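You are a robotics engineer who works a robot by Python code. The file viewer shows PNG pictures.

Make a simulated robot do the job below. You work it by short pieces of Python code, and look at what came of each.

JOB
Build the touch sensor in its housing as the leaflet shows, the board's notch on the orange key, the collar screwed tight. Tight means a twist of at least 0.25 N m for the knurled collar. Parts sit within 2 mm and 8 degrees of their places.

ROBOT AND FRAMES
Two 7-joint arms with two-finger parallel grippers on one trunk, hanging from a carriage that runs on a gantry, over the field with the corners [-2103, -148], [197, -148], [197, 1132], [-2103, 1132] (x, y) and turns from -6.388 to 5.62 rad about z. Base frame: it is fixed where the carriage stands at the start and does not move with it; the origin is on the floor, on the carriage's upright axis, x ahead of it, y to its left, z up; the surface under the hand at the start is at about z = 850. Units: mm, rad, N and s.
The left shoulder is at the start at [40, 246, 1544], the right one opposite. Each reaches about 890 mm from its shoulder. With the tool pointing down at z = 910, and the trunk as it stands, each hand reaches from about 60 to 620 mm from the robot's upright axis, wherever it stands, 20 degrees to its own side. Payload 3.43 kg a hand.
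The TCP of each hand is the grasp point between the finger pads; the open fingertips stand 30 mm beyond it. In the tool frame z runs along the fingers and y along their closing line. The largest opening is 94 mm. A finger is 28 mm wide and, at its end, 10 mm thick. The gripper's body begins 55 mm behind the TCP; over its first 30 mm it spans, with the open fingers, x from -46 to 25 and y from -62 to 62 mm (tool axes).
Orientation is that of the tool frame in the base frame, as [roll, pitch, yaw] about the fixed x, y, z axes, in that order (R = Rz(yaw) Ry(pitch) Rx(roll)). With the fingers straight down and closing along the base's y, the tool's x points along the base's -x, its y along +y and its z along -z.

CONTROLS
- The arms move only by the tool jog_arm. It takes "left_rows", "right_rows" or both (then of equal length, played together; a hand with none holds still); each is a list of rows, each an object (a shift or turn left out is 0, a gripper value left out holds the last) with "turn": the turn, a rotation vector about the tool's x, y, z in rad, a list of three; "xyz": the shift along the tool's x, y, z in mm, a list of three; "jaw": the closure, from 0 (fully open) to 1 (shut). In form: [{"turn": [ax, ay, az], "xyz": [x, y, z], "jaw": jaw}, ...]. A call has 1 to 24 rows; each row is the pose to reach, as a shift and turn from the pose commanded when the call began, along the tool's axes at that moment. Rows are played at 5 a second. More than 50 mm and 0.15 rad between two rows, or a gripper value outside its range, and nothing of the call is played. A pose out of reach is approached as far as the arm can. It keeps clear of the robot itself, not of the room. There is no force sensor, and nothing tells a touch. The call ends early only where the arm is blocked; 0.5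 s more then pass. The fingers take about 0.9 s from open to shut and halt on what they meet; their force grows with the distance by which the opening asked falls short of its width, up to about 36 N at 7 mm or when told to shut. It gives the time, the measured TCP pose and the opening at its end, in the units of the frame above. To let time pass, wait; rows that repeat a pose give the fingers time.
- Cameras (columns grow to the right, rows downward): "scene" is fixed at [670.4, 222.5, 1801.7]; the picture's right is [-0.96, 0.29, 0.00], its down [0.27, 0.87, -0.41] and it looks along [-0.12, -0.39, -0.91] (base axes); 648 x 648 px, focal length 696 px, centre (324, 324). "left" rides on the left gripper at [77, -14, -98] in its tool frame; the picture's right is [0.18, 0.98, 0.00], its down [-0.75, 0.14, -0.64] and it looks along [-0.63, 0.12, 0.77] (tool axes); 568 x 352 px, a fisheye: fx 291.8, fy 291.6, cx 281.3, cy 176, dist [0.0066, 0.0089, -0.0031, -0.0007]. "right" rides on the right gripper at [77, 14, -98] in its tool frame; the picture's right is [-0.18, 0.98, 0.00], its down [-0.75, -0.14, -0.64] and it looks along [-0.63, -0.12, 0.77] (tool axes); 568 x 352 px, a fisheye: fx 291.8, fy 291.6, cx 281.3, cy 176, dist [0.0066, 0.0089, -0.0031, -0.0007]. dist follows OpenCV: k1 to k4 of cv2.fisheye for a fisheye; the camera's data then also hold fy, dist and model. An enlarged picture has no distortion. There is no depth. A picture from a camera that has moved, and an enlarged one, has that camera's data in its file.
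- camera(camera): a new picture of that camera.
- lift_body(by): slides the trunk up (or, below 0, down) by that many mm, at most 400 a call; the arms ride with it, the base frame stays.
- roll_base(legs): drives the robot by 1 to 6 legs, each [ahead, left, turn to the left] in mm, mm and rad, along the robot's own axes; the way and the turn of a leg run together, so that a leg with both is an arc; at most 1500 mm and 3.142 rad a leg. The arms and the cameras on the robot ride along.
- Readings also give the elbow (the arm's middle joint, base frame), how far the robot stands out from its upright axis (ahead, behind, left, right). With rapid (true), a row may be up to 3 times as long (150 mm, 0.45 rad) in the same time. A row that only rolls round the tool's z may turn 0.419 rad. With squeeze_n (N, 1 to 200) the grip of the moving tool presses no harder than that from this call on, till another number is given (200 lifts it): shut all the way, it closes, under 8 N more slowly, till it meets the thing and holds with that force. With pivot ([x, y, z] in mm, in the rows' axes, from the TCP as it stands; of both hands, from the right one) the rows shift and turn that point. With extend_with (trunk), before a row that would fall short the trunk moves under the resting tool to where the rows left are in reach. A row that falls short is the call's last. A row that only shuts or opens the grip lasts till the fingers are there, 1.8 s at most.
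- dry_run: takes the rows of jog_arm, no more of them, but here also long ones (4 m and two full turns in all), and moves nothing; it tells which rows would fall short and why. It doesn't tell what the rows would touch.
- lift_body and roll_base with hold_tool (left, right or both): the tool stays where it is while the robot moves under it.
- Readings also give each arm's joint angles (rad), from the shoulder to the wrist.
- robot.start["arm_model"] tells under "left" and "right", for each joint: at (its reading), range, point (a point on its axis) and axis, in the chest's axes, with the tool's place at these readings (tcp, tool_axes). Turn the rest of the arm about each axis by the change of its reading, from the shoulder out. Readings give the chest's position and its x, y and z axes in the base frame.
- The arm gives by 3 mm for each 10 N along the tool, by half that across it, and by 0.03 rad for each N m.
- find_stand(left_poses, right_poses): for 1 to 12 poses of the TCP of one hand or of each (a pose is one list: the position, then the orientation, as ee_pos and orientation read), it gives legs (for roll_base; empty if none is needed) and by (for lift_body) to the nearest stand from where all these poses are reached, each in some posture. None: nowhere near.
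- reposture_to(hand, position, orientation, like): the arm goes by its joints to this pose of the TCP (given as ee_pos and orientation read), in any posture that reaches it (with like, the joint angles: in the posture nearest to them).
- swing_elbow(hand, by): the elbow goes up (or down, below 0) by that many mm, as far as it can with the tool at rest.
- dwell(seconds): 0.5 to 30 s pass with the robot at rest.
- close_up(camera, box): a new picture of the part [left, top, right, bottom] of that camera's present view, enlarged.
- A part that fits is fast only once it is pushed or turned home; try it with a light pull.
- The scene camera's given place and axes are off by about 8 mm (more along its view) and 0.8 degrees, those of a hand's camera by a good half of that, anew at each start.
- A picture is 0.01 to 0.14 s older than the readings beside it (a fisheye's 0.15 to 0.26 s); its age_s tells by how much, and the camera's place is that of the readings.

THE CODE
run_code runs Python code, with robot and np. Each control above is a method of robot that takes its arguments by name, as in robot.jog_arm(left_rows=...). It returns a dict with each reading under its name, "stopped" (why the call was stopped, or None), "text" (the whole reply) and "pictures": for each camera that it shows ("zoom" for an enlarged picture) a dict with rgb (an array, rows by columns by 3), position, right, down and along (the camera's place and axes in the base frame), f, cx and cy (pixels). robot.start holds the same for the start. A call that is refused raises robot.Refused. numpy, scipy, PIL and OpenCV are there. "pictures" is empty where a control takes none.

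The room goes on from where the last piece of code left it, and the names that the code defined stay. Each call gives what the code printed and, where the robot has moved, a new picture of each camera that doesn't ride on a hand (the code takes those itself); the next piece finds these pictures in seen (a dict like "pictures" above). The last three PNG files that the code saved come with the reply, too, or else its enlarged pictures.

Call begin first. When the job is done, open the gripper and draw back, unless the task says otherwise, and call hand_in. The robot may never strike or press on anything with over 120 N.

Request:
begin()

```text
The code runs in /workdir/runs/start0.
time_s: 0.0
left_ee_pos: [570.9, 119.4, 1160.4]
left_orientation: [-3.141, 0.001, 3.141]
left_width: 94.0
left_joint angles: [0.503, -0.154, -0.105, 1.372, -0.258, -1.899, 0.412]
left_elbow: [226.3, 189.0, 1266.8]
right_ee_pos: [431.8, -320.1, 1211.7]
right_orientation: [-3.141, 0.0, 3.141]
right_width: 93.7
right_joint angles: [1.419, 1.04, -1.585, 1.911, -1.459, -0.12, 2.438]
right_elbow: [234.6, -522.4, 1515.7]
trunk travel left (down, up): [-697.0, 84.0]
robot x, y, heading: [-2.0, -0.5, 0.0]
stands out: [622.0, 94.0, 312.0, 593.0]
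chest position: [-0.5, -0.4, 1544.1]
chest axes: [[1.0, 0.0, 0.0], [0.0, 1.0, 0.0], [0.0, 0.0, 1.0]]
at 0 s; pictures: scene
```

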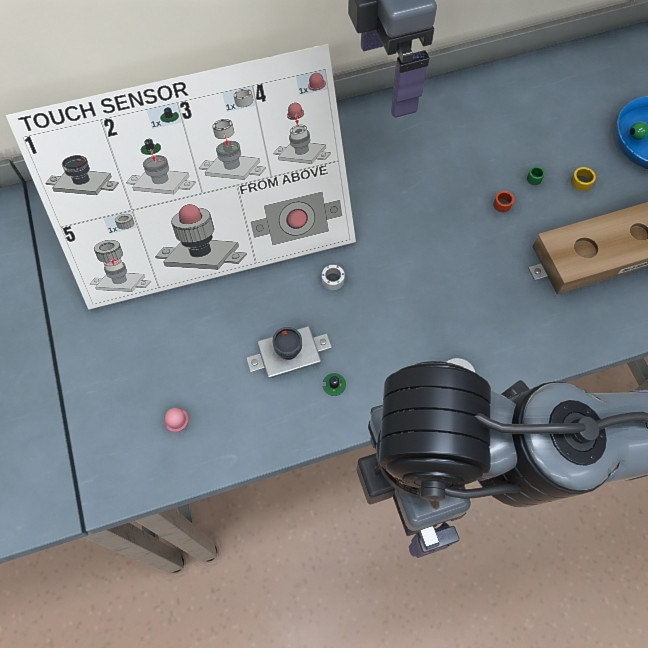

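```python
from PIL import Image
import json
def sv(r,name,key=None):
    p=r['pictures']; k=key or list(p)[0]
    Image.fromarray(p[k]['rgb']).save(name); return p[k]
r=robot.close_up(camera='scene',box=[0,40,190,230]); sv(r,'a.png'); print(r['text'])
r=robot.close_up(camera='scene',box=[170,40,360,230]); sv(r,'b.png')
r=robot.close_up(camera='scene',box=[50,150,250,320]); sv(r,'c.png')
print(robot.start.keys()); print(robot.start['arm_model'])
print({k:v for k,v in robot.start['pictures']['scene'].items() if k!='rgb'})
```

```text
3.41 times; it has an f, cx and cy of its own
dict_keys(['stopped', 'text', 'time_s', 'left_ee_pos', 'left_orientation', 'left_width', 'left_joint angles', 'left_elbow', 'right_ee_pos', 'right_orientation', 'right_width', 'right_joint angles', 'right_elbow', 'trunk travel left (down, up)', 'robot x, y, heading', 'stands out', 'chest position', 'chest axes', 'pictures', 'arm_model'])
{'left': {'at': [0.50265, -0.15341, -0.10524, 1.37183, -0.25866, -1.89962, 0.41207], 'range': [[-1.15192, 2.96706], [-0.40143, 2.56563], [-2.56563, 2.56563], [0.03491, 2.51327], [-1.46608, 1.46608], [-2.00713, 2.00713], [-3.00197, 3.00197]], 'point': [[40.0, 173.2, 0.0], [40.0, 246.2, 0.0], [88.4, 230.6, -88.0], [228.3, 191.1, -278.0], [503.8, 149.7, -219.2], [571.6, 120.1, -193.9], [571.6, 120.1, -248.9]], 'axis': [[0.0, -1.0, 0.0], [0.8763, 0.0, 0.4818], [-0.4761, 0.1529, 0.866], [-0.1653, -0.9828, 0.0826], [-0.296, 0.1293, 0.9464], [-0.4004, -0.9163, 0.0], [-0.0001, 0.0, 1.0]], 'slides': [False, False, False, False, False, False, False], 'tcp': [571.7, 120.1, -383.9], 'tool_axes': [[-1.0, -0.0001, -0.0001], [-0.0001, 1.0, 0.0], [0.0001, 0.0, -1.0]]}, 'right': {'at': [1.41843, 1.03969, -1.58441, 1.91201, -1.45997, -0.12095, 2.4377], 'range': [[-1.15192, 2.96706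], [-0.40143, 2.56563], [-2.56563, 2.56563], [0.03491, 2.51327], [-1.46608, 1.46608], [-2.00713, 2.00713], [-3.00197, 3.00197]], 'point': [[40.0, -173.2, 0.0], [40.0, -246.2, 0.0], [90.9, -333.8, -7.8], [236.2, -522.5, -30.5], [439.2, -325.8, -65.5], [432.0, -319.7, -143.1], [431.9, -319.7, -198.1]], 'axis': [[0.0, -1.0, 0.0], [-0.1518, 0.0, -0.9884], [0.5007, -0.8622, -0.0769], [0.1634, 0.0069, 0.9865], [0.7563, -0.643, -0.1207], [0.6477, 0.7619, -0.0004], [-0.0004, -0.0002, -1.0]], 'slides': [False, False, False, False, False, False, False], 'tcp': [431.9, -319.8, -333.1], 'tool_axes': [[-1.0, 0.0008, 0.0004], [0.0008, 1.0, -0.0002], [-0.0004, -0.0002, -1.0]]}}
{'position': array([ 670.4,  222.5, 1801.7]), 'right': array([-0.9555,  0.295 ,  0.    ]), 'down': array([ 0.2691,  0.8715, -0.41  ]), 'along': array([-0.1209, -0.3918, -0.9121]), 'f': 695.9, 'cx': 324.0, 'cy': 324.0, 'age_s': 0.067}
at 0 s; pictures: a.png, b.png, c.png
```

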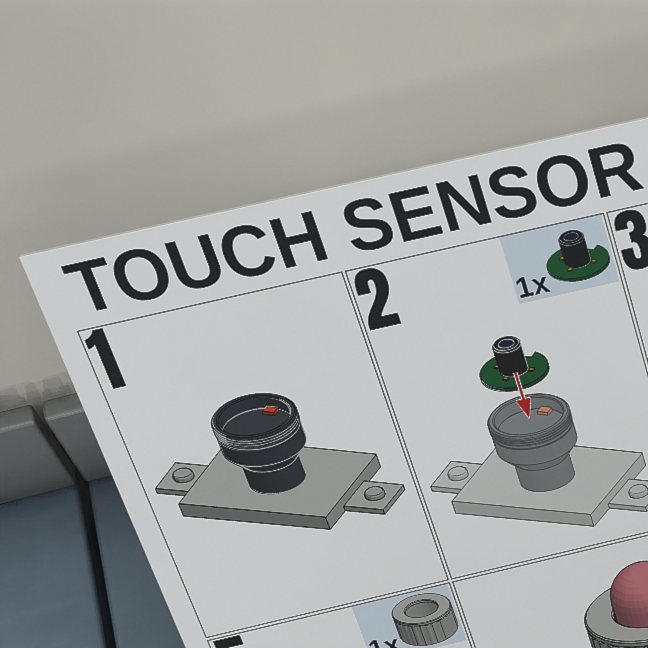

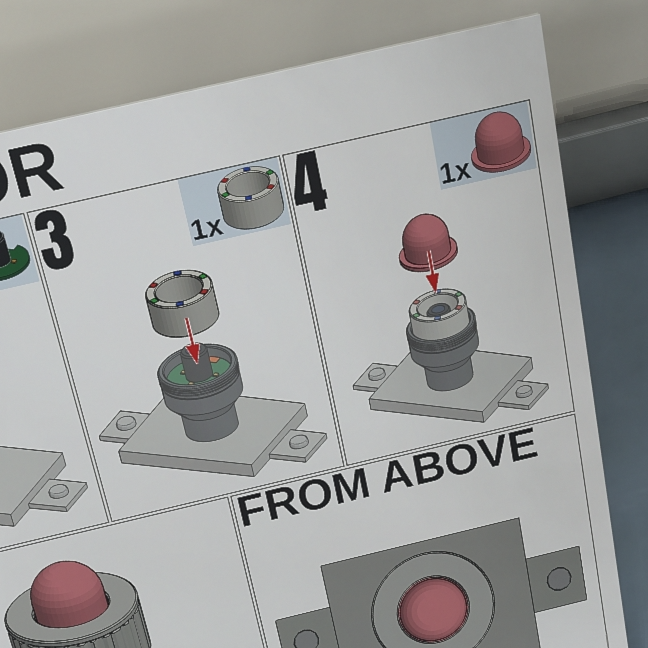

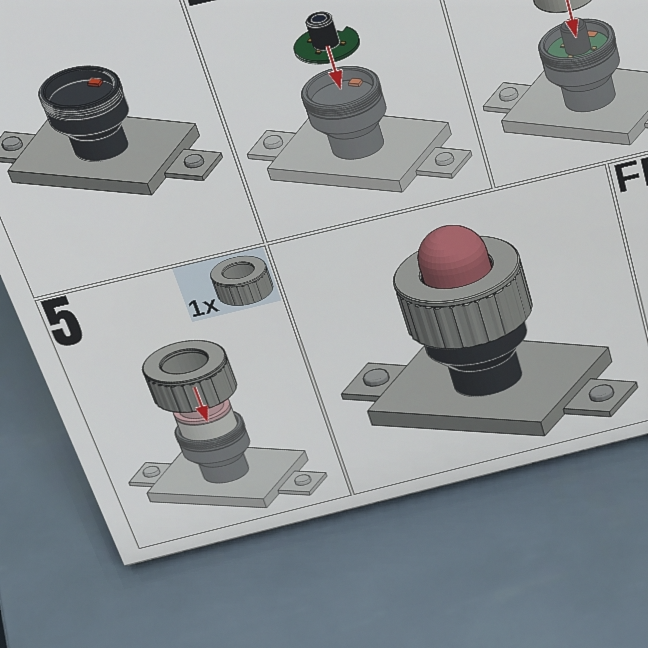

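```python
r=robot.close_up(camera='scene',box=[235,250,385,400]); sv(r,'a.png')
r=robot.camera(camera='left'); p=sv(r,'b.png'); print({k:v for k,v in p.items() if k!='rgb'}); print(r['text'])
r=robot.camera(camera='right'); sv(r,'c.png')
```

```text
{'position': array([ 495.1,  106.4, 1257.7]), 'right': array([-1.822e-01,  9.833e-01, -4.000e-04]), 'down': array([0.7539, 0.1399, 0.6419]), 'along': array([ 0.6312,  0.1167, -0.7667]), 'f': 291.8, 'cx': 281.3, 'cy': 176.0, 'fy': 291.6, 'dist': array([ 0.0066,  0.0089, -0.0031, -0.0007]), 'model': 'fisheye', 'age_s': 0.211}
taken
at 0 s; pictures: a.png, b.png, c.png
```

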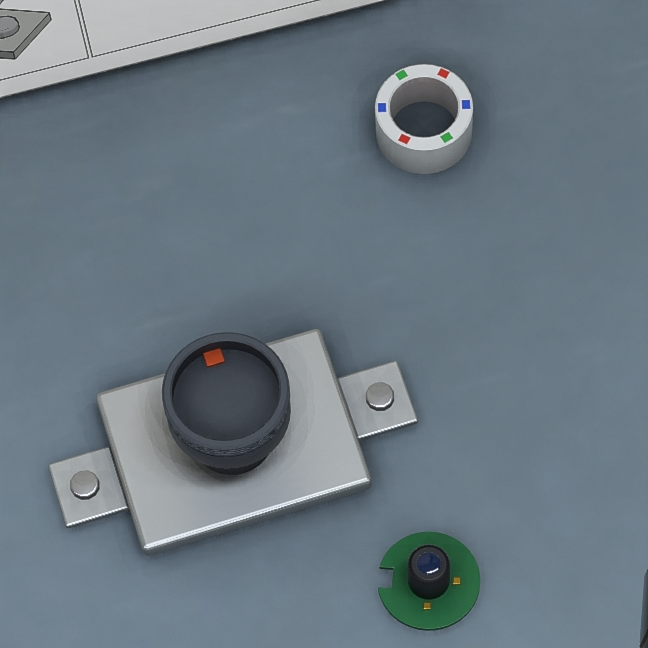

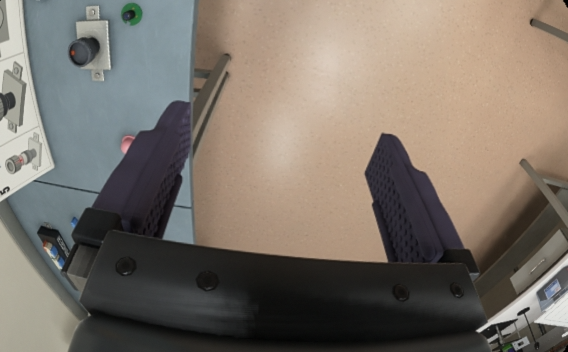

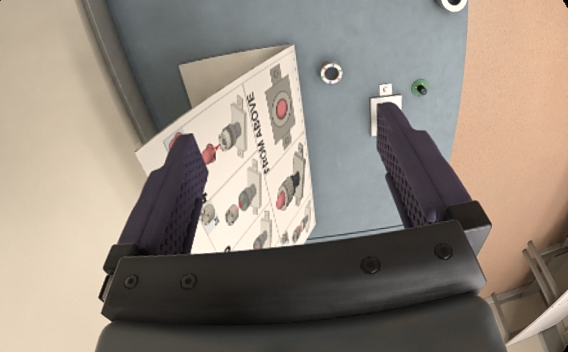

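```python
import cv2
from scipy.spatial.transform import Rotation as Rot
np.set_printoptions(precision=3,suppress=True,linewidth=150)
def ray(p,u,v):
    f=p['f']; fy=p.get('fy',f)
    x=(u-p['cx'])/f; y=(v-p['cy'])/fy
    if p.get('model')=='fisheye':
        rd=np.hypot(x,y); k=p['dist']; th=rd
        for _ in range(20):
            th=rd/(1+k[0]*th**2+k[1]*th**4+k[2]*th**6+k[3]*th**8)
        s=np.sin(th)/max(rd,1e-9)
        d=np.array([x*s,y*s,np.cos(th)])
    else:
        d=np.array([x,y,1.]); d/=np.linalg.norm(d)
    w=d[0]*np.array(p['right'])+d[1]*np.array(p['down'])+d[2]*np.array(p['along'])
    return w/np.linalg.norm(w)
def onz(p,u,v,z):
    d=ray(p,u,v); o=np.array(p['position']); return o+d*(z-o[2])/d[2]
def proj(p,P):
    P=np.atleast_2d(P)-np.array(p['position'])
    x=P@np.array(p['right']);y=P@np.array(p['down']);z=P@np.array(p['along'])
    f=p['f']; fy=p.get('fy',f)
    if p.get('model')=='fisheye':
        r=np.hypot(x,y); th=np.arctan2(r,z);k=p['dist']
        rd=th*(1+k[0]*th**2+k[1]*th**4+k[2]*th**6+k[3]*th**8)
        return np.c_[p['cx']+f*rd*x/r,p['cy']+fy*rd*y/r]
    return np.c_[p['cx']+f*x/z,p['cy']+fy*y/z]
def tri(obs):
    A=np.zeros((3,3));b=np.zeros(3)
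    for p,u,v in obs:
        d=ray(p,u,v);M=np.eye(3)-np.outer(d,d);A+=M;b+=M@np.array(p['position'])
    X=np.linalg.solve(A,b)
    return X,[np.linalg.norm(np.cross(X-np.array(p['position']),ray(p,u,v))) for p,u,v in obs]
S=robot.start['pictures']['scene']
for n,(u,v,z) in dict(house=(287,341,900),board=(334,385,852),ring=(333,275,865),dome=(176,420,855),collar=(460,368,870),edge1=(85,532,850),edge2=(370,441,850),leaf1=(88,308,850),leaf2=(355,242,850),wood=(535,270,850),red=(504,202,860)).items():
    print(n,onz(S,u,v,z))
pl=robot.camera(camera='left')['pictures']['left']; pr=robot.camera(camera='right')['pictures']['right']
print(tri([(S,334,381),(pl,125,16),(pr,423,92)]))
print(tri([(S,287,341),(pl,81,52)]))
print(tri([(S,333,275),(pr,331,73)]))
print(onz(pr,452,2,870))
```

```text
house [ 608.283 -155.145  900.   ]
board [559.163 -89.214 852.   ]
ring [ 508.98  -254.052  865.   ]
dome [ 787.125 -104.236  855.   ]
collar [381.74  -54.664 870.   ]
edge1 [935.026   8.52  850.   ]
edge2 [535.734   3.474 850.   ]
leaf1 [ 878.048 -317.182  850.   ]
leaf2 [ 455.363 -307.839  850.   ]
wood [ 203.901 -177.496  850.   ]
red [ 205.027 -302.338  860.   ]
(array([567.981, -94.473, 873.666]), [np.float64(10.415614624607313), np.float64(3.0039618468745104), np.float64(7.756009125809877)])
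(array([ 610.493, -146.332,  917.493]), [np.float64(1.6777491168988083), np.float64(1.677749116898818)])
(array([ 515.32, -254.3 ,  874.56]), [np.float64(6.7569726135767505), np.float64(6.756972613576862)])
[418.591 -48.139 870.   ]
at 0 s; pictures: none, as the robot has not moved
```

```python
for uv in [(342,128),(640,25),(20,183)]: print(onz(S,*uv,850))
print('leaf top', tri([(S,329,44),(pr,136,152)]), 'leaf bottom', tri([(S,355,242),(pr,296,45)]))
STATE={}
def upd(r):
    for k,v in r.items():
        if k not in('pictures','text'): STATE[k]=v
    return r
upd(robot.start)
def pose(h):
    return np.array(STATE[h+'_ee_pos'],float), Rot.from_euler('xyz',STATE[h+'_orientation']).as_matrix()
def Rdown(yaw):  # yaw 0: as at the start (camera on the -x side, closing along y)
    return Rot.from_euler('z',yaw).as_matrix()@np.diag([-1.,1,-1])
def P6(p,R): return [float(x) for x in p]+[float(x) for x in Rot.from_matrix(R).as_euler('xyz')]
print(robot.start['left_ee_pos'],robot.start['left_orientation'])
L=[P6([608,-150,930],Rdown(-0.8)),P6([787,-104,885],Rdown(-0.4)),P6([509,-254,885],Rdown(-0.8)),P6([390,-50,885],Rdown(-0.8)),P6([559,-89,885],Rdown(-0.8))]
r=robot.find_stand(left_poses=L); print(r['text'])
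```

```text
[ 405.893 -529.695  850.   ]
[-196.549 -595.166  850.   ]
[ 948.187 -577.921  850.   ]
leaf top (array([ 457.258, -447.379, 1127.147]), [np.float64(1.0584373048453948), np.float64(1.058437304845405)]) leaf bottom (array([ 463.82 , -301.532,  869.196]), [np.float64(5.877710844879295), np.float64(5.877710844879213)])
[570.9, 119.4, 1160.4] [-3.141, 0.001, 3.141]
legs: [[197.3, -75.0, 0.0], [0.0, 0.0, -0.524]]
by: -200.0
at 0 s; pictures: scene
```

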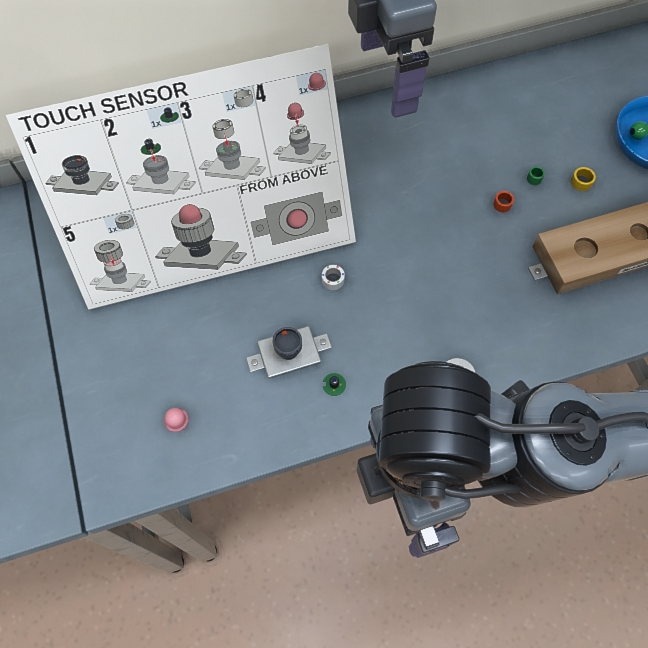

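```python
from scipy.optimize import least_squares
AM=robot.start['arm_model']
def fk(h,q,chest=None,pts=False):
    m=AM[h]; R=np.eye(3); t=np.zeros(3); P=[]
    for i in range(7):
        a=np.array(m['axis'][i]);a=a/np.linalg.norm(a);p=np.array(m['point'][i])
        P.append(R@p+t)
        Ri=Rot.from_rotvec(a*(q[i]-m['at'][i])).as_matrix()
        t=t+R@(p-Ri@p); R=R@Ri
    pos=R@np.array(m['tcp'])+t; Rt=R@np.array(m['tool_axes']).T
    if chest is None: chest=(np.array(STATE['chest position']),np.array(STATE['chest axes']).T)
    c,C=chest
    if pts: return C@pos+c,C@Rt,np.array(P)@C.T+c
    return C@pos+c,C@Rt
def ik(h,p,R,q0,chest=None,w=1.0):
    rg=np.array(AM[h]['range']); q0=np.clip(q0,rg[:,0]+.021,rg[:,1]-.021)
    def f(q):
        a,B=fk(h,q,chest); return np.r_[a-p,200*Rot.from_matrix(B@R.T).as_rotvec(),w*(q-q0)]
    s=least_squares(f,q0,bounds=(rg[:,0]+.02,rg[:,1]-.02)); return s.x,np.linalg.norm(s.fun[:6])
def mkchest(x,y,hd,z): return (np.array([x,y,z],float),Rot.from_euler('z',hd).as_matrix())
ch=mkchest(190,60,-0.75,1420)
q0=np.array([0.3,0.5,-0.3,1.3,0.3,-1.5,0])
for n,p in dict(h=[608,-150,930],hu=[608,-150,1020],d=[787,-104,885],r=[509,-254,885],c=[390,-50,885],cu=[390,-50,1000],b=[559,-89,885]).items():
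    q,e=ik('left',np.array(p),Rdown(-0.75),q0,ch); print(n,q,round(e,2),fk('left',q,ch,True)[2][3])
```

```text
h [ 0.122  0.024 -0.395  1.642  0.375 -1.758  0.021] 0.0 [ 435.339  162.272 1087.   ]
hu [ 0.146 -0.036 -0.276  1.843  0.012 -1.987  0.268] 1.43 [ 430.493  143.831 1089.657]
d [ 0.365  0.019  0.059  1.181  0.133 -1.547 -0.195] 0.01 [ 502.61   116.552 1114.791]
r [ 0.236 -0.166 -0.611  1.289  0.401 -1.577  0.229] 0.0 [ 411.696   89.014 1104.039]
c [-0.194  0.316 -0.95   1.976  0.519 -1.612  0.467] 0.01 [ 408.886  303.513 1092.756]
cu [-0.094  0.362 -0.977  2.278  0.336 -1.942  0.701] 0.01 [ 442.722  291.974 1093.768]
b [-0.104  0.078 -0.412  1.768  0.39  -1.647  0.029] 0.0 [ 391.582  227.406 1080.079]
at 0 s; pictures: none, as the robot has not moved
```

```python
for z in (1450,1490,1530):
  ch=mkchest(190,40,-0.7,z); print(z)
  for n,p in dict(h=[608,-150,930],hu=[608,-150,1020],d=[787,-104,885],r=[509,-254,885],c=[390,-50,885],cu=[390,-50,1000],b=[559,-89,885]).items():
    q,e=ik('left',np.array(p),Rdown(-0.75),q0,ch,w=0.3); print(' ',n,q,round(e,2),fk('left',q,ch,True)[2][3])
```

```text
1450
  h [ 0.093 -0.001 -0.385  1.582  0.336 -1.674 -0.001] 0.0 [ 417.529  154.481 1115.337]
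  hu [ 0.16   0.069 -0.455  1.791  0.384 -1.929  0.03 ] 0.0 [ 447.889  157.4   1119.814]
  d [ 0.381  0.011  0.05   1.076  0.074 -1.457 -0.174] 0.0 [ 501.038  106.717 1147.096]
  r [ 0.207 -0.182 -0.609  1.226  0.373 -1.494  0.21 ] 0.0 [ 399.309   82.347 1132.307]
  c [-0.254  0.291 -0.911  1.905  0.529 -1.515  0.364] 0.0 [ 377.033  300.475 1124.144]
  cu [-0.138  0.395 -0.989  2.233  0.359 -1.843  0.64 ] 0.0 [ 426.603  301.353 1127.871]
  b [-0.127  0.048 -0.386  1.696  0.333 -1.56   0.006] 0.0 [ 371.111  215.181 1110.07 ]
1490
  h [ 0.085 -0.034 -0.344  1.467  0.292 -1.559  0.004] 0.0 [ 409.303  148.128 1155.468]
  hu [ 0.123  0.042 -0.429  1.706  0.372 -1.817  0.011] 0.0 [ 433.205  158.381 1156.966]
  d [ 0.423  0.019  0.053  0.9    0.018 -1.323 -0.124] 0.0 [ 512.429  100.849 1193.881]
  r [ 0.218 -0.22  -0.554  1.073  0.334 -1.364  0.211] 0.0 [ 395.125   71.207 1176.507]
  c [-0.306  0.208 -0.822  1.774  0.511 -1.394  0.284] 0.0 [ 347.984  291.056 1162.94 ]
  cu [-0.167  0.386 -0.989  2.129  0.426 -1.729  0.564] 0.0 [ 417.517  305.34  1167.91 ]
  b [-0.124  0.008 -0.34   1.569  0.27  -1.445  0.021] 0.0 [ 364.479  204.967 1150.066]
1530
  h [ 0.095 -0.062 -0.304  1.335  0.239 -1.441  0.022] 0.0 [ 406.698  139.518 1196.758]
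  hu [ 0.097  0.008 -0.395  1.609  0.345 -1.703 -0.   ] 0.0 [ 420.286  155.661 1195.496]
  d [ 0.507  0.032  0.041  0.648 -0.021 -1.156 -0.082] 0.0 [ 533.707   88.303 1249.189]
  r [ 0.26  -0.26  -0.496  0.881  0.286 -1.22   0.228] 0.0 [ 397.566   54.168 1224.34 ]
  c [-0.331  0.13  -0.733  1.635  0.448 -1.275  0.253] 0.0 [ 326.704  277.011 1202.164]
  cu [-0.207  0.349 -0.964  2.014  0.494 -1.617  0.462] 0.0 [ 400.123  304.698 1206.111]
  b [-0.102 -0.019 -0.303  1.426  0.206 -1.33   0.049] 0.0 [ 365.219  193.382 1190.15 ]
at 0 s; pictures: none, as the robot has not moved
```

```python
r=upd(robot.roll_base(legs=[[192,52,0],[0,0,-0.7]])); print(r['text'])
r=upd(robot.lift_body(by=-60)); print(r['text'])
sv(robot.camera(camera='left'),'a.png'); sv(robot.camera(camera='right'),'b.png')
```

```text
time_s: 3.5
left_ee_pos: [701.5, -232.4, 1160.3]
left_orientation: [-3.142, 0.001, 2.427]
left_width: 94.0
left_joint angles: [0.503, -0.154, -0.106, 1.372, -0.258, -1.901, 0.412]
left_elbow: [488.4, 45.1, 1269.5]
right_ee_pos: [307.3, -473.8, 1210.7]
right_orientation: [3.141, 0.0, 2.427]
right_width: 93.7
right_joint angles: [1.419, 1.04, -1.585, 1.913, -1.459, -0.12, 2.438]
right_elbow: [25.6, -493.3, 1514.5]
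trunk travel left (down, up): [-697.0, 84.0]
robot x, y, heading: [194.3, 49.0, -0.713]
stands out: [622.0, 94.0, 312.0, 593.0]
chest position: [190.6, 52.1, 1543.5]
chest axes: [[0.7549, -0.6559, 0.0], [0.6559, 0.7549, 0.0001], [-0.0001, -0.0001, 1.0]]
time_s: 4.8
left_ee_pos: [699.5, -232.6, 1101.5]
left_orientation: [-3.142, 0.001, 2.427]
left_width: 94.0
left_joint angles: [0.501, -0.154, -0.106, 1.372, -0.257, -1.897, 0.41]
left_elbow: [488.5, 46.7, 1207.9]
right_ee_pos: [306.2, -473.1, 1152.0]
right_orientation: [3.141, 0.002, 2.425]
right_width: 93.7
right_joint angles: [1.412, 1.04, -1.58, 1.909, -1.461, -0.124, 2.436]
right_elbow: [25.7, -497.8, 1453.7]
trunk travel left (down, up): [-637.0, 144.0]
robot x, y, heading: [194.3, 48.9, -0.713]
stands out: [622.0, 94.0, 312.0, 593.0]
chest position: [190.4, 51.6, 1485.2]
chest axes: [[0.7547, -0.6561, 0.0001], [0.6561, 0.7547, 0.0], [0.0, 0.0001, 1.0]]
at 5 s; pictures: scene, a.png, b.png
```

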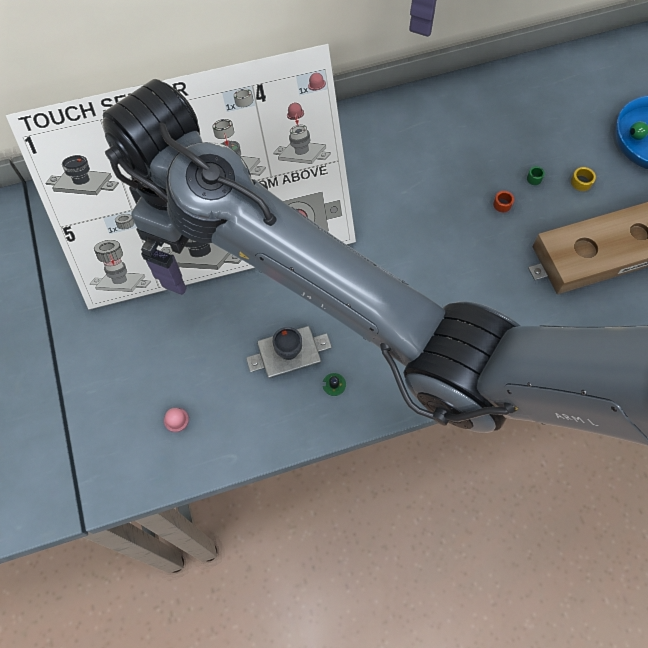

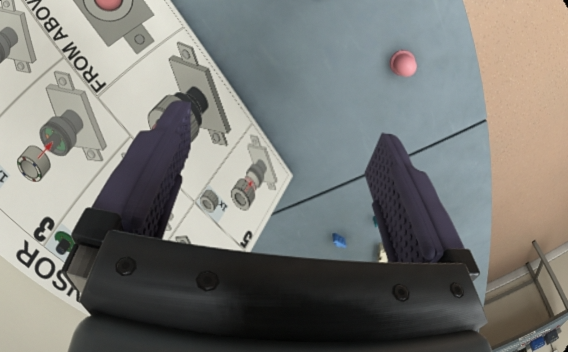

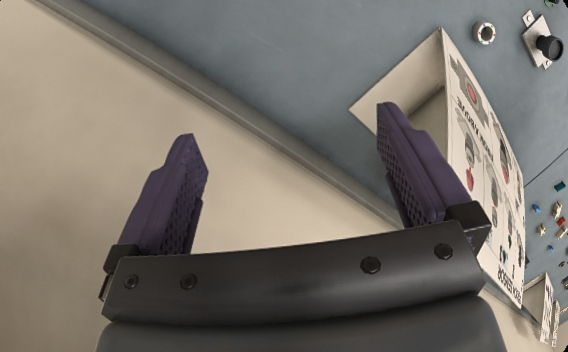

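```python
def rows_to(h,p,R=None,step=30,astep=0.12,jaw=None,base=None):
    p0,R0=base or pose(h)
    if R is None: R=R0
    d=R0.T@(np.array(p,float)-p0); rv=Rot.from_matrix(R0.T@R).as_rotvec()
    n=int(max(1,np.ceil(np.linalg.norm(d)/step),np.ceil(np.linalg.norm(rv)/astep)))
    rows=[dict(xyz=(d*i/n).tolist(),turn=(rv*i/n).tolist()) for i in range(1,n+1)]
    if jaw is not None:
        for r in rows: r['jaw']=jaw
    return rows
def jog(h,rows,**kw):
    r=upd(robot.jog_arm(**{h+'_rows':rows},**kw))
    if r['stopped']: print('STOPPED',r['stopped'])
    return r
def goto(h,p,R=None,step=30,astep=0.12,jaw=None,fine=0,quiet=False,**kw):
    if R is None: R=pose(h)[1]
    while True:
        rows=rows_to(h,p,R,step,astep,jaw)
        r=jog(h,rows[:24],**kw)
        if len(rows)<=24 or r['stopped']: break
    for _ in range(fine):
        a,B=pose(h)
        if r['stopped'] or (np.linalg.norm(a-p)<0.25 and np.linalg.norm(Rot.from_matrix(B.T@R).as_rotvec())<0.003): break
        r=jog(h,rows_to(h,p,R))
    a,B=pose(h)
    if not quiet: print(h,'at',a,'err',a-np.array(p),'rot err',Rot.from_matrix(B@R.T).as_rotvec(),'w',STATE[h+'_width'],'q',STATE[h+'_joint angles'])
    return r
def shot(h,name=None,box=None):
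    r=robot.camera(camera=h) if box is None else robot.close_up(camera=h,box=[int(b) for b in box])
    p=list(r['pictures'].values())[0]
    if h!='scene': p['tcp']=pose(h); p['hand']=h
    if name: Image.fromarray(p['rgb']).save(name)
    return p
r=goto('left',[585,-125,1020],Rdown(-0.715)); print(r['text']); print(r.keys(), r['pictures'].keys())
p=shot('left','a.png'); print({k:v for k,v in p.items() if k!='rgb'})
```

```text
left at [ 587.2 -124.6 1018.4] err [ 2.2  0.4 -1.6] rot err [-0.001 -0.002  0.   ] w 94.0 q [0.0, -0.07, -0.206, 1.808, -0.274, -1.829, 0.473]
time_s: 6.5
left_ee_pos: [587.2, -124.6, 1018.4]
left_orientation: [-3.142, 0.002, 2.427]
left_width: 94.0
left_joint angles: [0.0, -0.07, -0.206, 1.808, -0.274, -1.829, 0.473]
left_elbow: [385.7, 168.3, 1148.6]
right_ee_pos: [306.1, -473.1, 1151.6]
right_orientation: [3.141, 0.002, 2.425]
right_width: 93.7
right_joint angles: [1.412, 1.038, -1.58, 1.909, -1.459, -0.124, 2.435]
right_elbow: [25.7, -497.8, 1453.7]
left joints allow a turn about the tool's z of: [0.175, -3.316]
trunk travel left (down, up): [-637.0, 144.0]
robot x, y, heading: [194.2, 48.9, -0.713]
stands out: [499.0, 94.0, 307.0, 593.0]
chest position: [190.4, 51.7, 1485.2]
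chest axes: [[0.7546, -0.6561, 0.0001], [0.6561, 0.7546, 0.0], [-0.0001, 0.0001, 1.0]]
dict_keys(['stopped', 'text', 'time_s', 'left_ee_pos', 'left_orientation', 'left_width', 'left_joint angles', 'left_elbow', 'right_ee_pos', 'right_orientation', 'right_width', 'right_joint angles', 'right_elbow', "left joints allow a turn about the tool's z of", 'trunk travel left (down, up)', 'robot x, y, heading', 'stands out', 'chest position', 'chest axes', 'pictures']) dict_keys([])
{'position': array([ 519.5,  -84.7, 1117.2]), 'right': array([ 0.506,  0.863, -0.001]), 'down': array([ 0.661, -0.387,  0.643]), 'along': array([ 0.554, -0.326, -0.766]), 'f': 291.8, 'cx': 281.3, 'cy': 176.0, 'fy': 291.6, 'dist': array([ 0.007,  0.009, -0.003, -0.001]), 'model': 'fisheye', 'age_s': 0.237, 'tcp': (array([ 587.2, -124.6, 1018.4]), array([[-0.755,  0.655,  0.002],
       [ 0.655,  0.755, -0.001],
       [-0.002,  0.   , -1.   ]])), 'hand': 'left'}
at 6 s; pictures: scene, a.png
```

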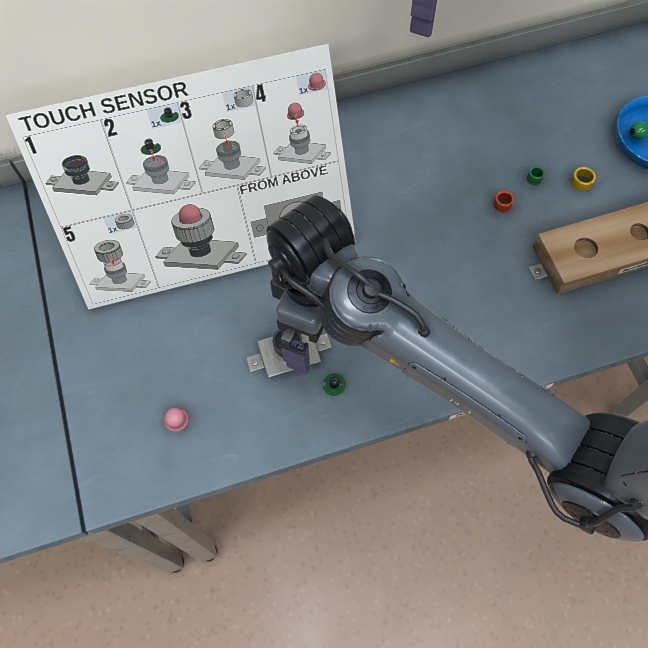

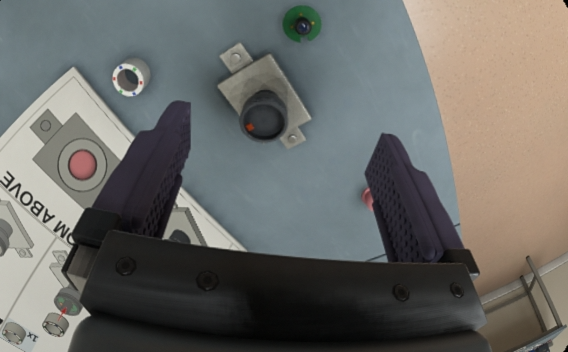

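```python
def zoom(h,P,half=45,name=None):
    p=shot(h); u,v=proj(p,P)[0]
    H,W=p['rgb'].shape[:2]
    hw=half*W/H if h!='scene' else half
    u=np.clip(u,hw,W-hw); v=np.clip(v,half,H-half)
    return shot(h,name,[round(u-hw),round(v-half),round(u+hw),round(v+half)])
z=zoom('left',[608,-150,885],60,'a.png'); print({k:v for k,v in z.items() if k!='rgb'},z['rgb'].shape)
z=zoom('left',[562,-89,860],30,'b.png'); print({k:v for k,v in z.items() if k!='rgb'},z['rgb'].shape)
z=zoom('left',[511,-254,865],30,'c.png')
```

```text
{'position': array([ 519.5,  -84.7, 1117.2]), 'right': array([ 0.506,  0.863, -0.001]), 'down': array([ 0.661, -0.387,  0.643]), 'along': array([ 0.554, -0.326, -0.766]), 'f': 760.8, 'cx': 325.8, 'cy': 503.1, 'age_s': 0.237, 'tcp': (array([ 587.2, -124.6, 1018.4]), array([[-0.755,  0.655,  0.002],
       [ 0.655,  0.755, -0.001],
       [-0.002,  0.   , -1.   ]])), 'hand': 'left'} (568, 568, 3)
{'position': array([ 519.5,  -84.7, 1117.2]), 'right': array([ 0.506,  0.863, -0.001]), 'down': array([ 0.661, -0.387,  0.643]), 'along': array([ 0.554, -0.326, -0.766]), 'f': 1476.6, 'cx': 157.5, 'cy': 1112.1, 'age_s': 0.237, 'tcp': (array([ 587.2, -124.6, 1018.4]), array([[-0.755,  0.655,  0.002],
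       [ 0.655,  0.755, -0.001],
       [-0.002,  0.   , -1.   ]])), 'hand': 'left'} (568, 568, 3)
at 6 s; pictures: a.png, b.png, c.png
```

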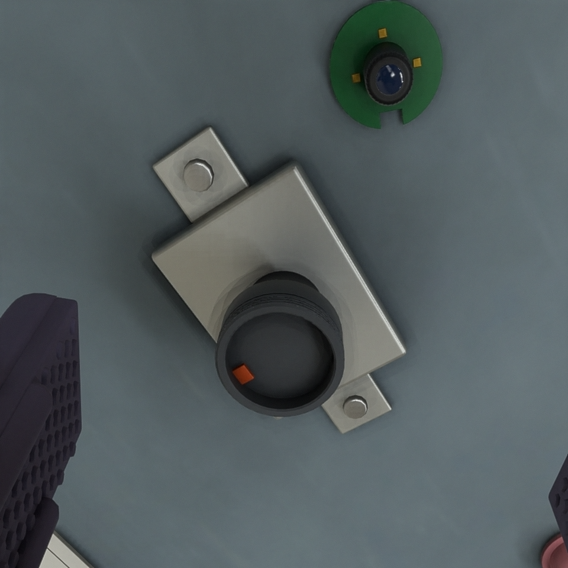

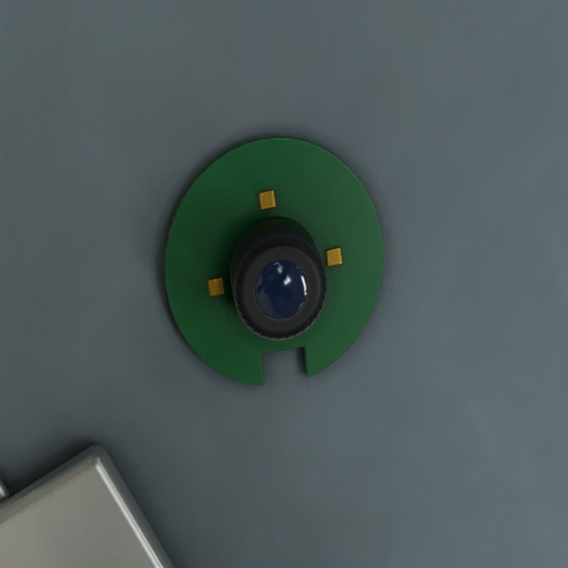

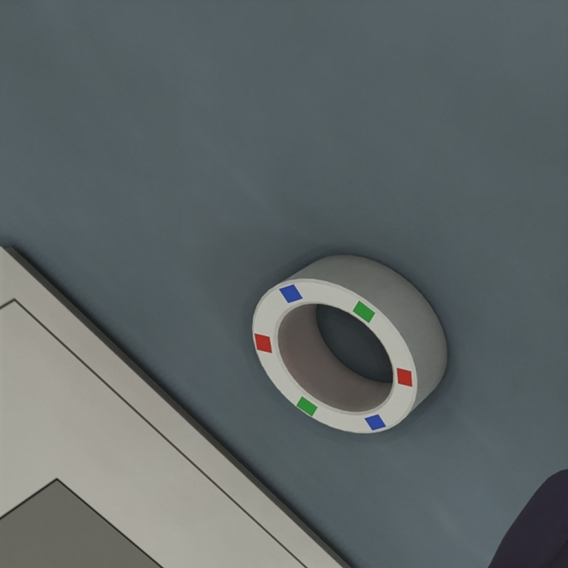

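```python
print(fk('left',STATE['left_joint angles']),pose('left'))
for a in (0.5,1.5,2.5,3.2,-1.5,-2.5,-3.2):
    n=int(np.ceil(abs(a)/0.4))
    r=robot.dry_run(left_rows=[dict(turn=[0,0,a*i/n]) for i in range(1,n+1)]); print(a,r['text'])
```

```text
(array([ 586.635, -125.027, 1017.981]), array([[-0.755,  0.655,  0.002],
       [ 0.655,  0.755, -0.002],
       [-0.003,  0.   , -1.   ]])) (array([ 587.2, -124.6, 1018.4]), array([[-0.755,  0.655,  0.002],
       [ 0.655,  0.755, -0.001],
       [-0.002,  0.   , -1.   ]]))
0.5 left hand would fall short: row 2 (row 2: the arm would meet the robot's body; short by 0.0 mm and 0.279 rad; another posture of the arm reaches the last pose; with extend_with the robot looks for a place from which the rows are in reach)
1.5 left hand would fall short: row 1, 2, 3, 4 (row 1: the arm would meet the robot's body; short by 0.0 mm and 0.157 rad; another posture of the arm reaches the last pose; with extend_with the robot looks for a place from which the rows are in reach)
2.5 left hand would fall short: row 1, 2, 3, 4, 5, 6, 7 (row 1: the arm would meet the robot's body; short by 0.0 mm and 0.157 rad; another posture of the arm reaches the last pose; with extend_with the robot looks for a place from which the rows are in reach)
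3.2 left hand would fall short: row 1, 2, 3, 4, 5, 6, 7, 8 (row 1: the arm would meet the robot's body; short by 0.0 mm and 0.192 rad; another posture of the arm reaches the last pose; with extend_with the robot looks for a place from which the rows are in reach)
-1.5 every row is in reach
-2.5 every row is in reach
-3.2 every row is in reach
at 6 s; pictures: scene
```

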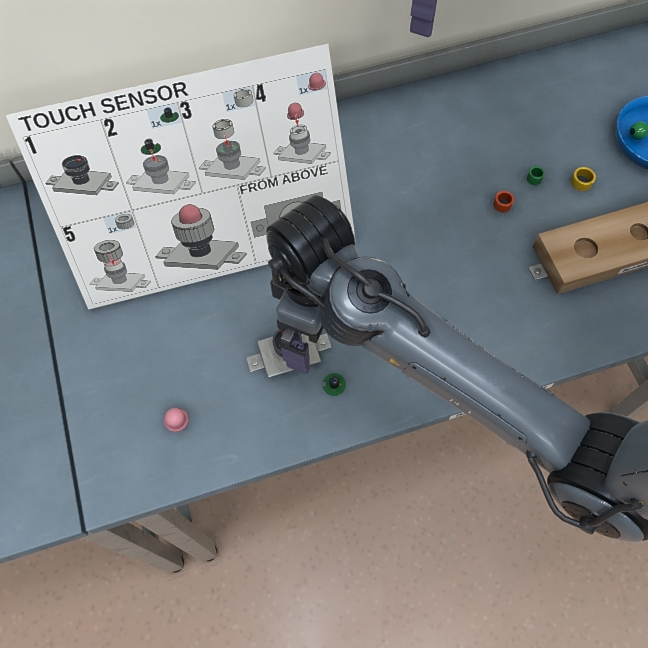

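```python
from scipy import ndimage as ndi
def blobs(p,kind,amin=15):
    a=p['rgb'].astype(float); R,G,B=a[...,0],a[...,1],a[...,2]
    if kind=='r': m=(R>1.9*G)&(R>1.9*B)&(R>70)
    if kind=='g': m=(G>1.6*R)&(G>1.5*B)&(G>70)
    if kind=='b': m=(B>1.7*R)&(B>1.5*G)&(B>80)
    if kind=='y': m=(R>2.0*B)&(G>1.6*B)&(R>G)&(R>70)&(G>0.55*R)
    l,n=ndi.label(m); out=[]
    for i in range(1,n+1):
        ys,xs=np.nonzero(l==i)
        if len(xs)>=amin: out.append((xs.mean(),ys.mean(),len(xs)))
    return out
VIEWS=[]
def inview(h,P,m=12):
    p=shot(h); u,v=proj(p,P)[0]; return m<u<568-m and m<v<260
def grab(h):
    for n,P in (('ring',[511,-254,868]),('board',[562,-89,853]),('house',[608,-150,905])):
        if inview(h,P):
            z=zoom(h,P,30 if n!='house' else 45); z['what']=n; VIEWS.append(z)
def tilt(R,ax,ay): return R@Rot.from_rotvec([ax,ay,0]).as_matrix()
def sheet(vs,name,cols=4,s=284):
    rows=(len(vs)+cols-1)//cols; im=Image.new('RGB',(cols*s,rows*s))
    for i,v in enumerate(vs): im.paste(Image.fromarray(v['rgb'] if isinstance(v,dict) else v).resize((s,s)),((i%cols)*s,(i//cols)*s))
    im.save(name)
grab('left')
for p_,R_ in [([545,-120,970],Rdown(-0.715)),([540,-150,970],Rdown(0.1)),([560,-190,980],Rdown(0.9)),([570,-190,990],Rdown(1.7)),([590,-170,980],Rdown(2.3))]:
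    r=goto('left',p_,R_); robot.dwell(seconds=0.5); upd(robot.dwell(seconds=0.5)); grab('left'); print(r["left joints allow a turn about the tool's z of"] if "left joints allow a turn about the tool's z of" in r else '')
sheet(VIEWS,'a.png',5,227); print(len(VIEWS))
```

```text
left at [ 543.5 -120.2  969.6] err [-1.5 -0.2 -0.4] rot err [ 0.001 -0.002  0.   ] w 94.0 q [-0.075, -0.009, -0.321, 1.765, -0.257, -1.7, 0.574]
[2.094, -3.491]
left at [ 538.9 -149.7  970.9] err [-1.1  0.3  0.9] rot err [0.002 0.002 0.004] w 94.0 q [0.012, 0.01, -0.482, 1.686, 0.122, -1.696, 1.178]
[2.793, -2.618]
left at [ 560.2 -190.   978.7] err [ 0.2  0.  -1.3] rot err [ 0.001 -0.    -0.001] w 94.0 q [0.162, -0.03, -0.565, 1.538, 0.475, -1.707, 1.707]
[3.316, -1.92]
left at [ 570.5 -191.6  991.2] err [ 0.5 -1.6  1.2] rot err [-0.005  0.001  0.005] w 94.0 q [0.225, -0.012, -0.639, 1.517, 0.775, -1.752, 2.279]
[3.316, -1.222]
left at [ 589.3 -169.2  980.5] err [-0.7  0.8  0.5] rot err [-0.002 -0.001  0.002] w 94.0 q [0.237, 0.014, -0.646, 1.482, 1.035, -1.749, 2.62]
[4.887, -0.698]
17
at 19 s; pictures: scene, a.png
```

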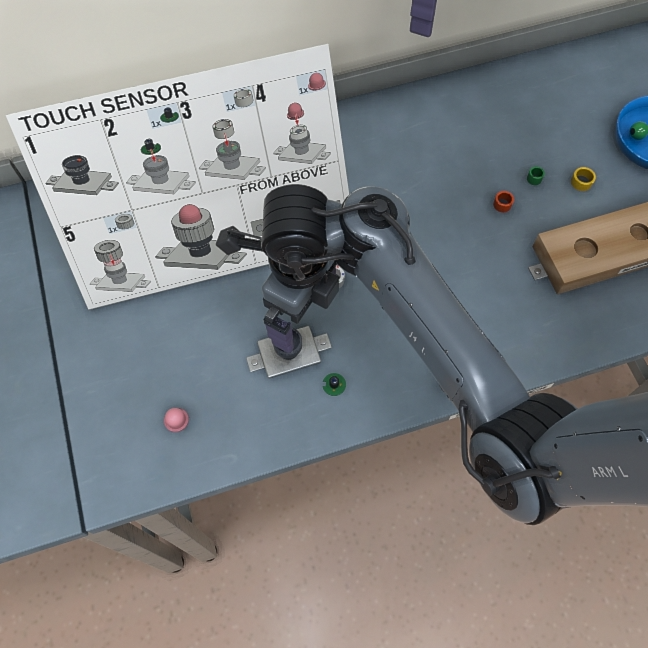

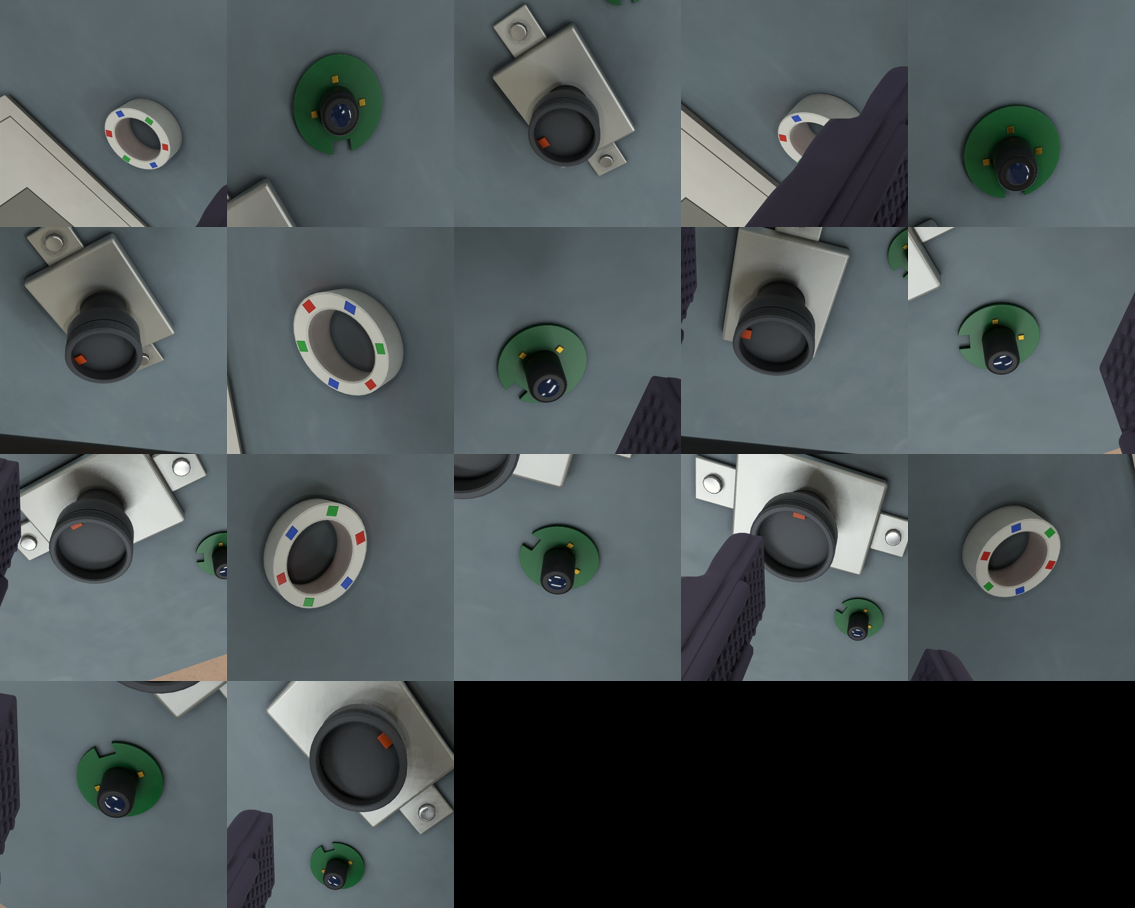

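```python
n0=len(VIEWS)
for p_,R_ in [([560,-170,975],tilt(Rdown(1.5),0,0.35)),([530,-200,975],tilt(Rdown(0.7),0.35,0.0)),([530,-190,975],tilt(Rdown(0.3),-0.3,0.1)),([520,-170,970],tilt(Rdown(-0.6),0,-0.35)),([530,-170,960],Rdown(-1.5)),([550,-140,965],Rdown(-2.1))]:
    d=robot.dry_run(left_rows=rows_to('left',p_,R_)[:24])['text']
    if 'every row' not in d: print('skip',d); continue
    r=goto('left',p_,R_); upd(robot.dwell(seconds=0.5)); grab('left')
sheet(VIEWS[n0:],'a.png',5,227); print(len(VIEWS))
```

```text
left at [ 561.5 -170.1  975.6] err [ 1.5 -0.1  0.6] rot err [ 0.005 -0.001 -0.001] w 94.0 q [-0.11, -0.188, -0.072, 1.747, -0.471, -1.41, 2.719]
left at [ 530.5 -201.   974.1] err [ 0.5 -1.  -0.9] rot err [-0.001 -0.001 -0.001] w 94.0 q [0.147, 0.234, -0.754, 1.719, -0.339, -1.367, 2.539]
left at [ 529.4 -190.3  975.9] err [-0.6 -0.3  0.9] rot err [0.002 0.    0.001] w 94.0 q [0.225, -0.176, -0.386, 1.347, -0.038, -1.936, 1.484]
left at [ 519.9 -168.6  969.9] err [-0.1  1.4 -0.1] rot err [-0.001  0.002 -0.001] w 94.0 q [0.169, 0.325, -0.883, 1.778, -0.3, -1.44, 1.33]
left at [ 529.5 -170.2  959.6] err [-0.5 -0.2 -0.4] rot err [-0.008 -0.004 -0.003] w 94.0 q [0.086, -0.112, -0.244, 1.529, -0.958, -1.677, 0.422]
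left at [ 551.5 -141.   964.6] err [ 1.5 -1.  -0.4] rot err [ 0.     0.004 -0.003] w 94.0 q [0.059, -0.169, -0.061, 1.566, -1.173, -1.747, -0.148]
33
at 36 s; pictures: scene, a.png
```

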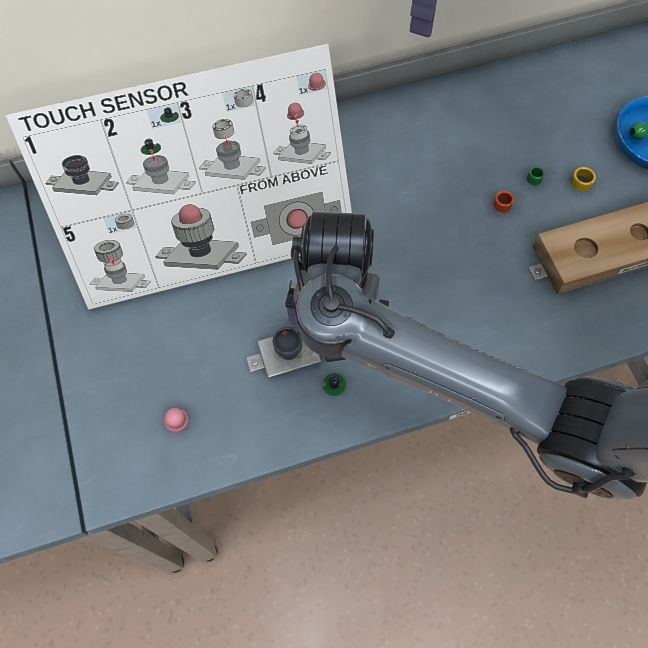

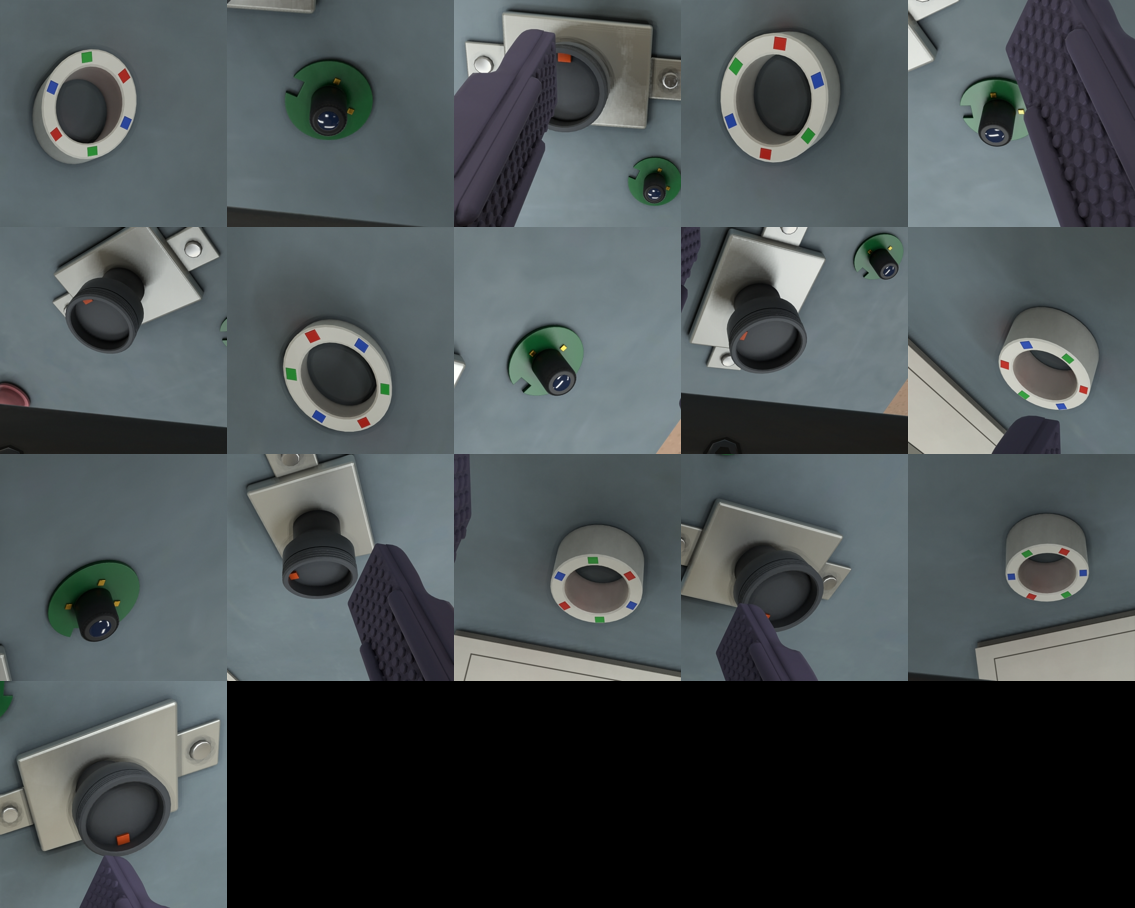

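```python
CAL={'left':np.zeros(6),'right':np.zeros(6),'scene':np.zeros(6)}
def cor(p,c=None):
    if c is None: c=CAL[p.get('hand','scene')]
    Rc=np.c_[p['right'],p['down'],p['along']]
    u,_,vt=np.linalg.svd(Rc); Rc=u@vt
    q=dict(p); q['position']=np.array(p['position'])+Rc@c[:3]
    R2=Rc@Rot.from_rotvec(c[3:]).as_matrix(); q['right'],q['down'],q['along']=R2.T
    return q
OBS=[]
for i,v in enumerate(VIEWS):
    if v['what']=='ring':
        bl={k:[b for b in blobs(v,k,60)] for k in 'rgb'}
        if not all(len(bl[k])==2 for k in 'rgb'): print(i,'skip',{k:len(bl[k]) for k in bl}); continue
        pts=[(k,b,onz(v,b[0],b[1],868)) for k in 'rgb' for b in bl[k]]
        c=np.mean([x[2] for x in pts],0)
        print(i,c,[(k,int(np.degrees(np.arctan2(*(X-c)[1::-1])))) for k,b,X in pts])
    if v['what']=='board':
        bl=blobs(v,'y',30); print(i,'board',[(onz(v,b[0],b[1],853)[:2].round(1).tolist(),b[2]) for b in bl])
```

```text
0 [ 519.536 -258.559  868.   ] [('r', -135), ('r', 44), ('g', 104), ('g', -75), ('b', 164), ('b', -15)]
1 board [([561.1, -89.8], 254), ([573.3, -84.3], 235), ([567.5, -102.6], 174)]
3 skip {'r': 1, 'g': 0, 'b': 1}
4 board [([564.1, -91.4], 31), ([576.7, -86.5], 195), ([570.8, -105.0], 187)]
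6 [ 522.775 -257.993  868.   ] [('r', -135), ('r', 44), ('g', -75), ('g', 104), ('b', 164), ('b', -15)]
7 board [([564.2, -88.6], 210), ([570.6, -101.4], 152)]
9 board [([566.3, -103.1], 128), ([559.9, -90.5], 160)]
11 [ 516.46  -256.345  868.   ] [('r', -135), ('r', 44), ('g', -75), ('g', 104), ('b', -15), ('b', 164)]
12 board [([565.4, -101.2], 139), ([558.8, -88.7], 126)]
14 [ 514.776 -259.882  868.   ] [('r', 44), ('r', -135), ('g', -75), ('g', 104), ('b', -15), ('b', 164)]
15 board [([564.2, -103.8], 163), ([570.3, -85.5], 132)]
17 [ 516.756 -256.515  868.   ] [('r', -135), ('r', 44), ('g', -75), ('g', 104), ('b', -15), ('b', 164)]
18 board [([565.2, -101.7], 116), ([558.7, -88.8], 177)]
20 [ 518.911 -253.694  868.   ] [('r', -135), ('r', 44), ('g', -75), ('g', 104), ('b', 164), ('b', -15)]
21 board [([566.4, -99.9], 76)]
23 [ 522.775 -256.459  868.   ] [('r', -135), ('r', 44), ('g', -75), ('g', 104), ('b', 164), ('b', -15)]
24 board [([564.2, -88.1], 129), ([570.9, -101.2], 61)]
26 [ 523.345 -259.094  868.   ] [('r', -135), ('r', 44), ('g', 104), ('g', -75), ('b', 164), ('b', -15)]
27 board [([564.0, -88.1], 206), ([576.2, -82.4], 153), ([570.5, -100.8], 160)]
29 [ 522.404 -263.151  868.   ] [('r', 44), ('r', -135), ('g', 104), ('g', -75), ('b', 164), ('b', -15)]
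31 [ 519.408 -262.357  868.   ] [('r', 44), ('r', -135), ('g', 104), ('g', -75), ('b', -15), ('b', 164)]
at 36 s; pictures: none, as the robot has not moved
```

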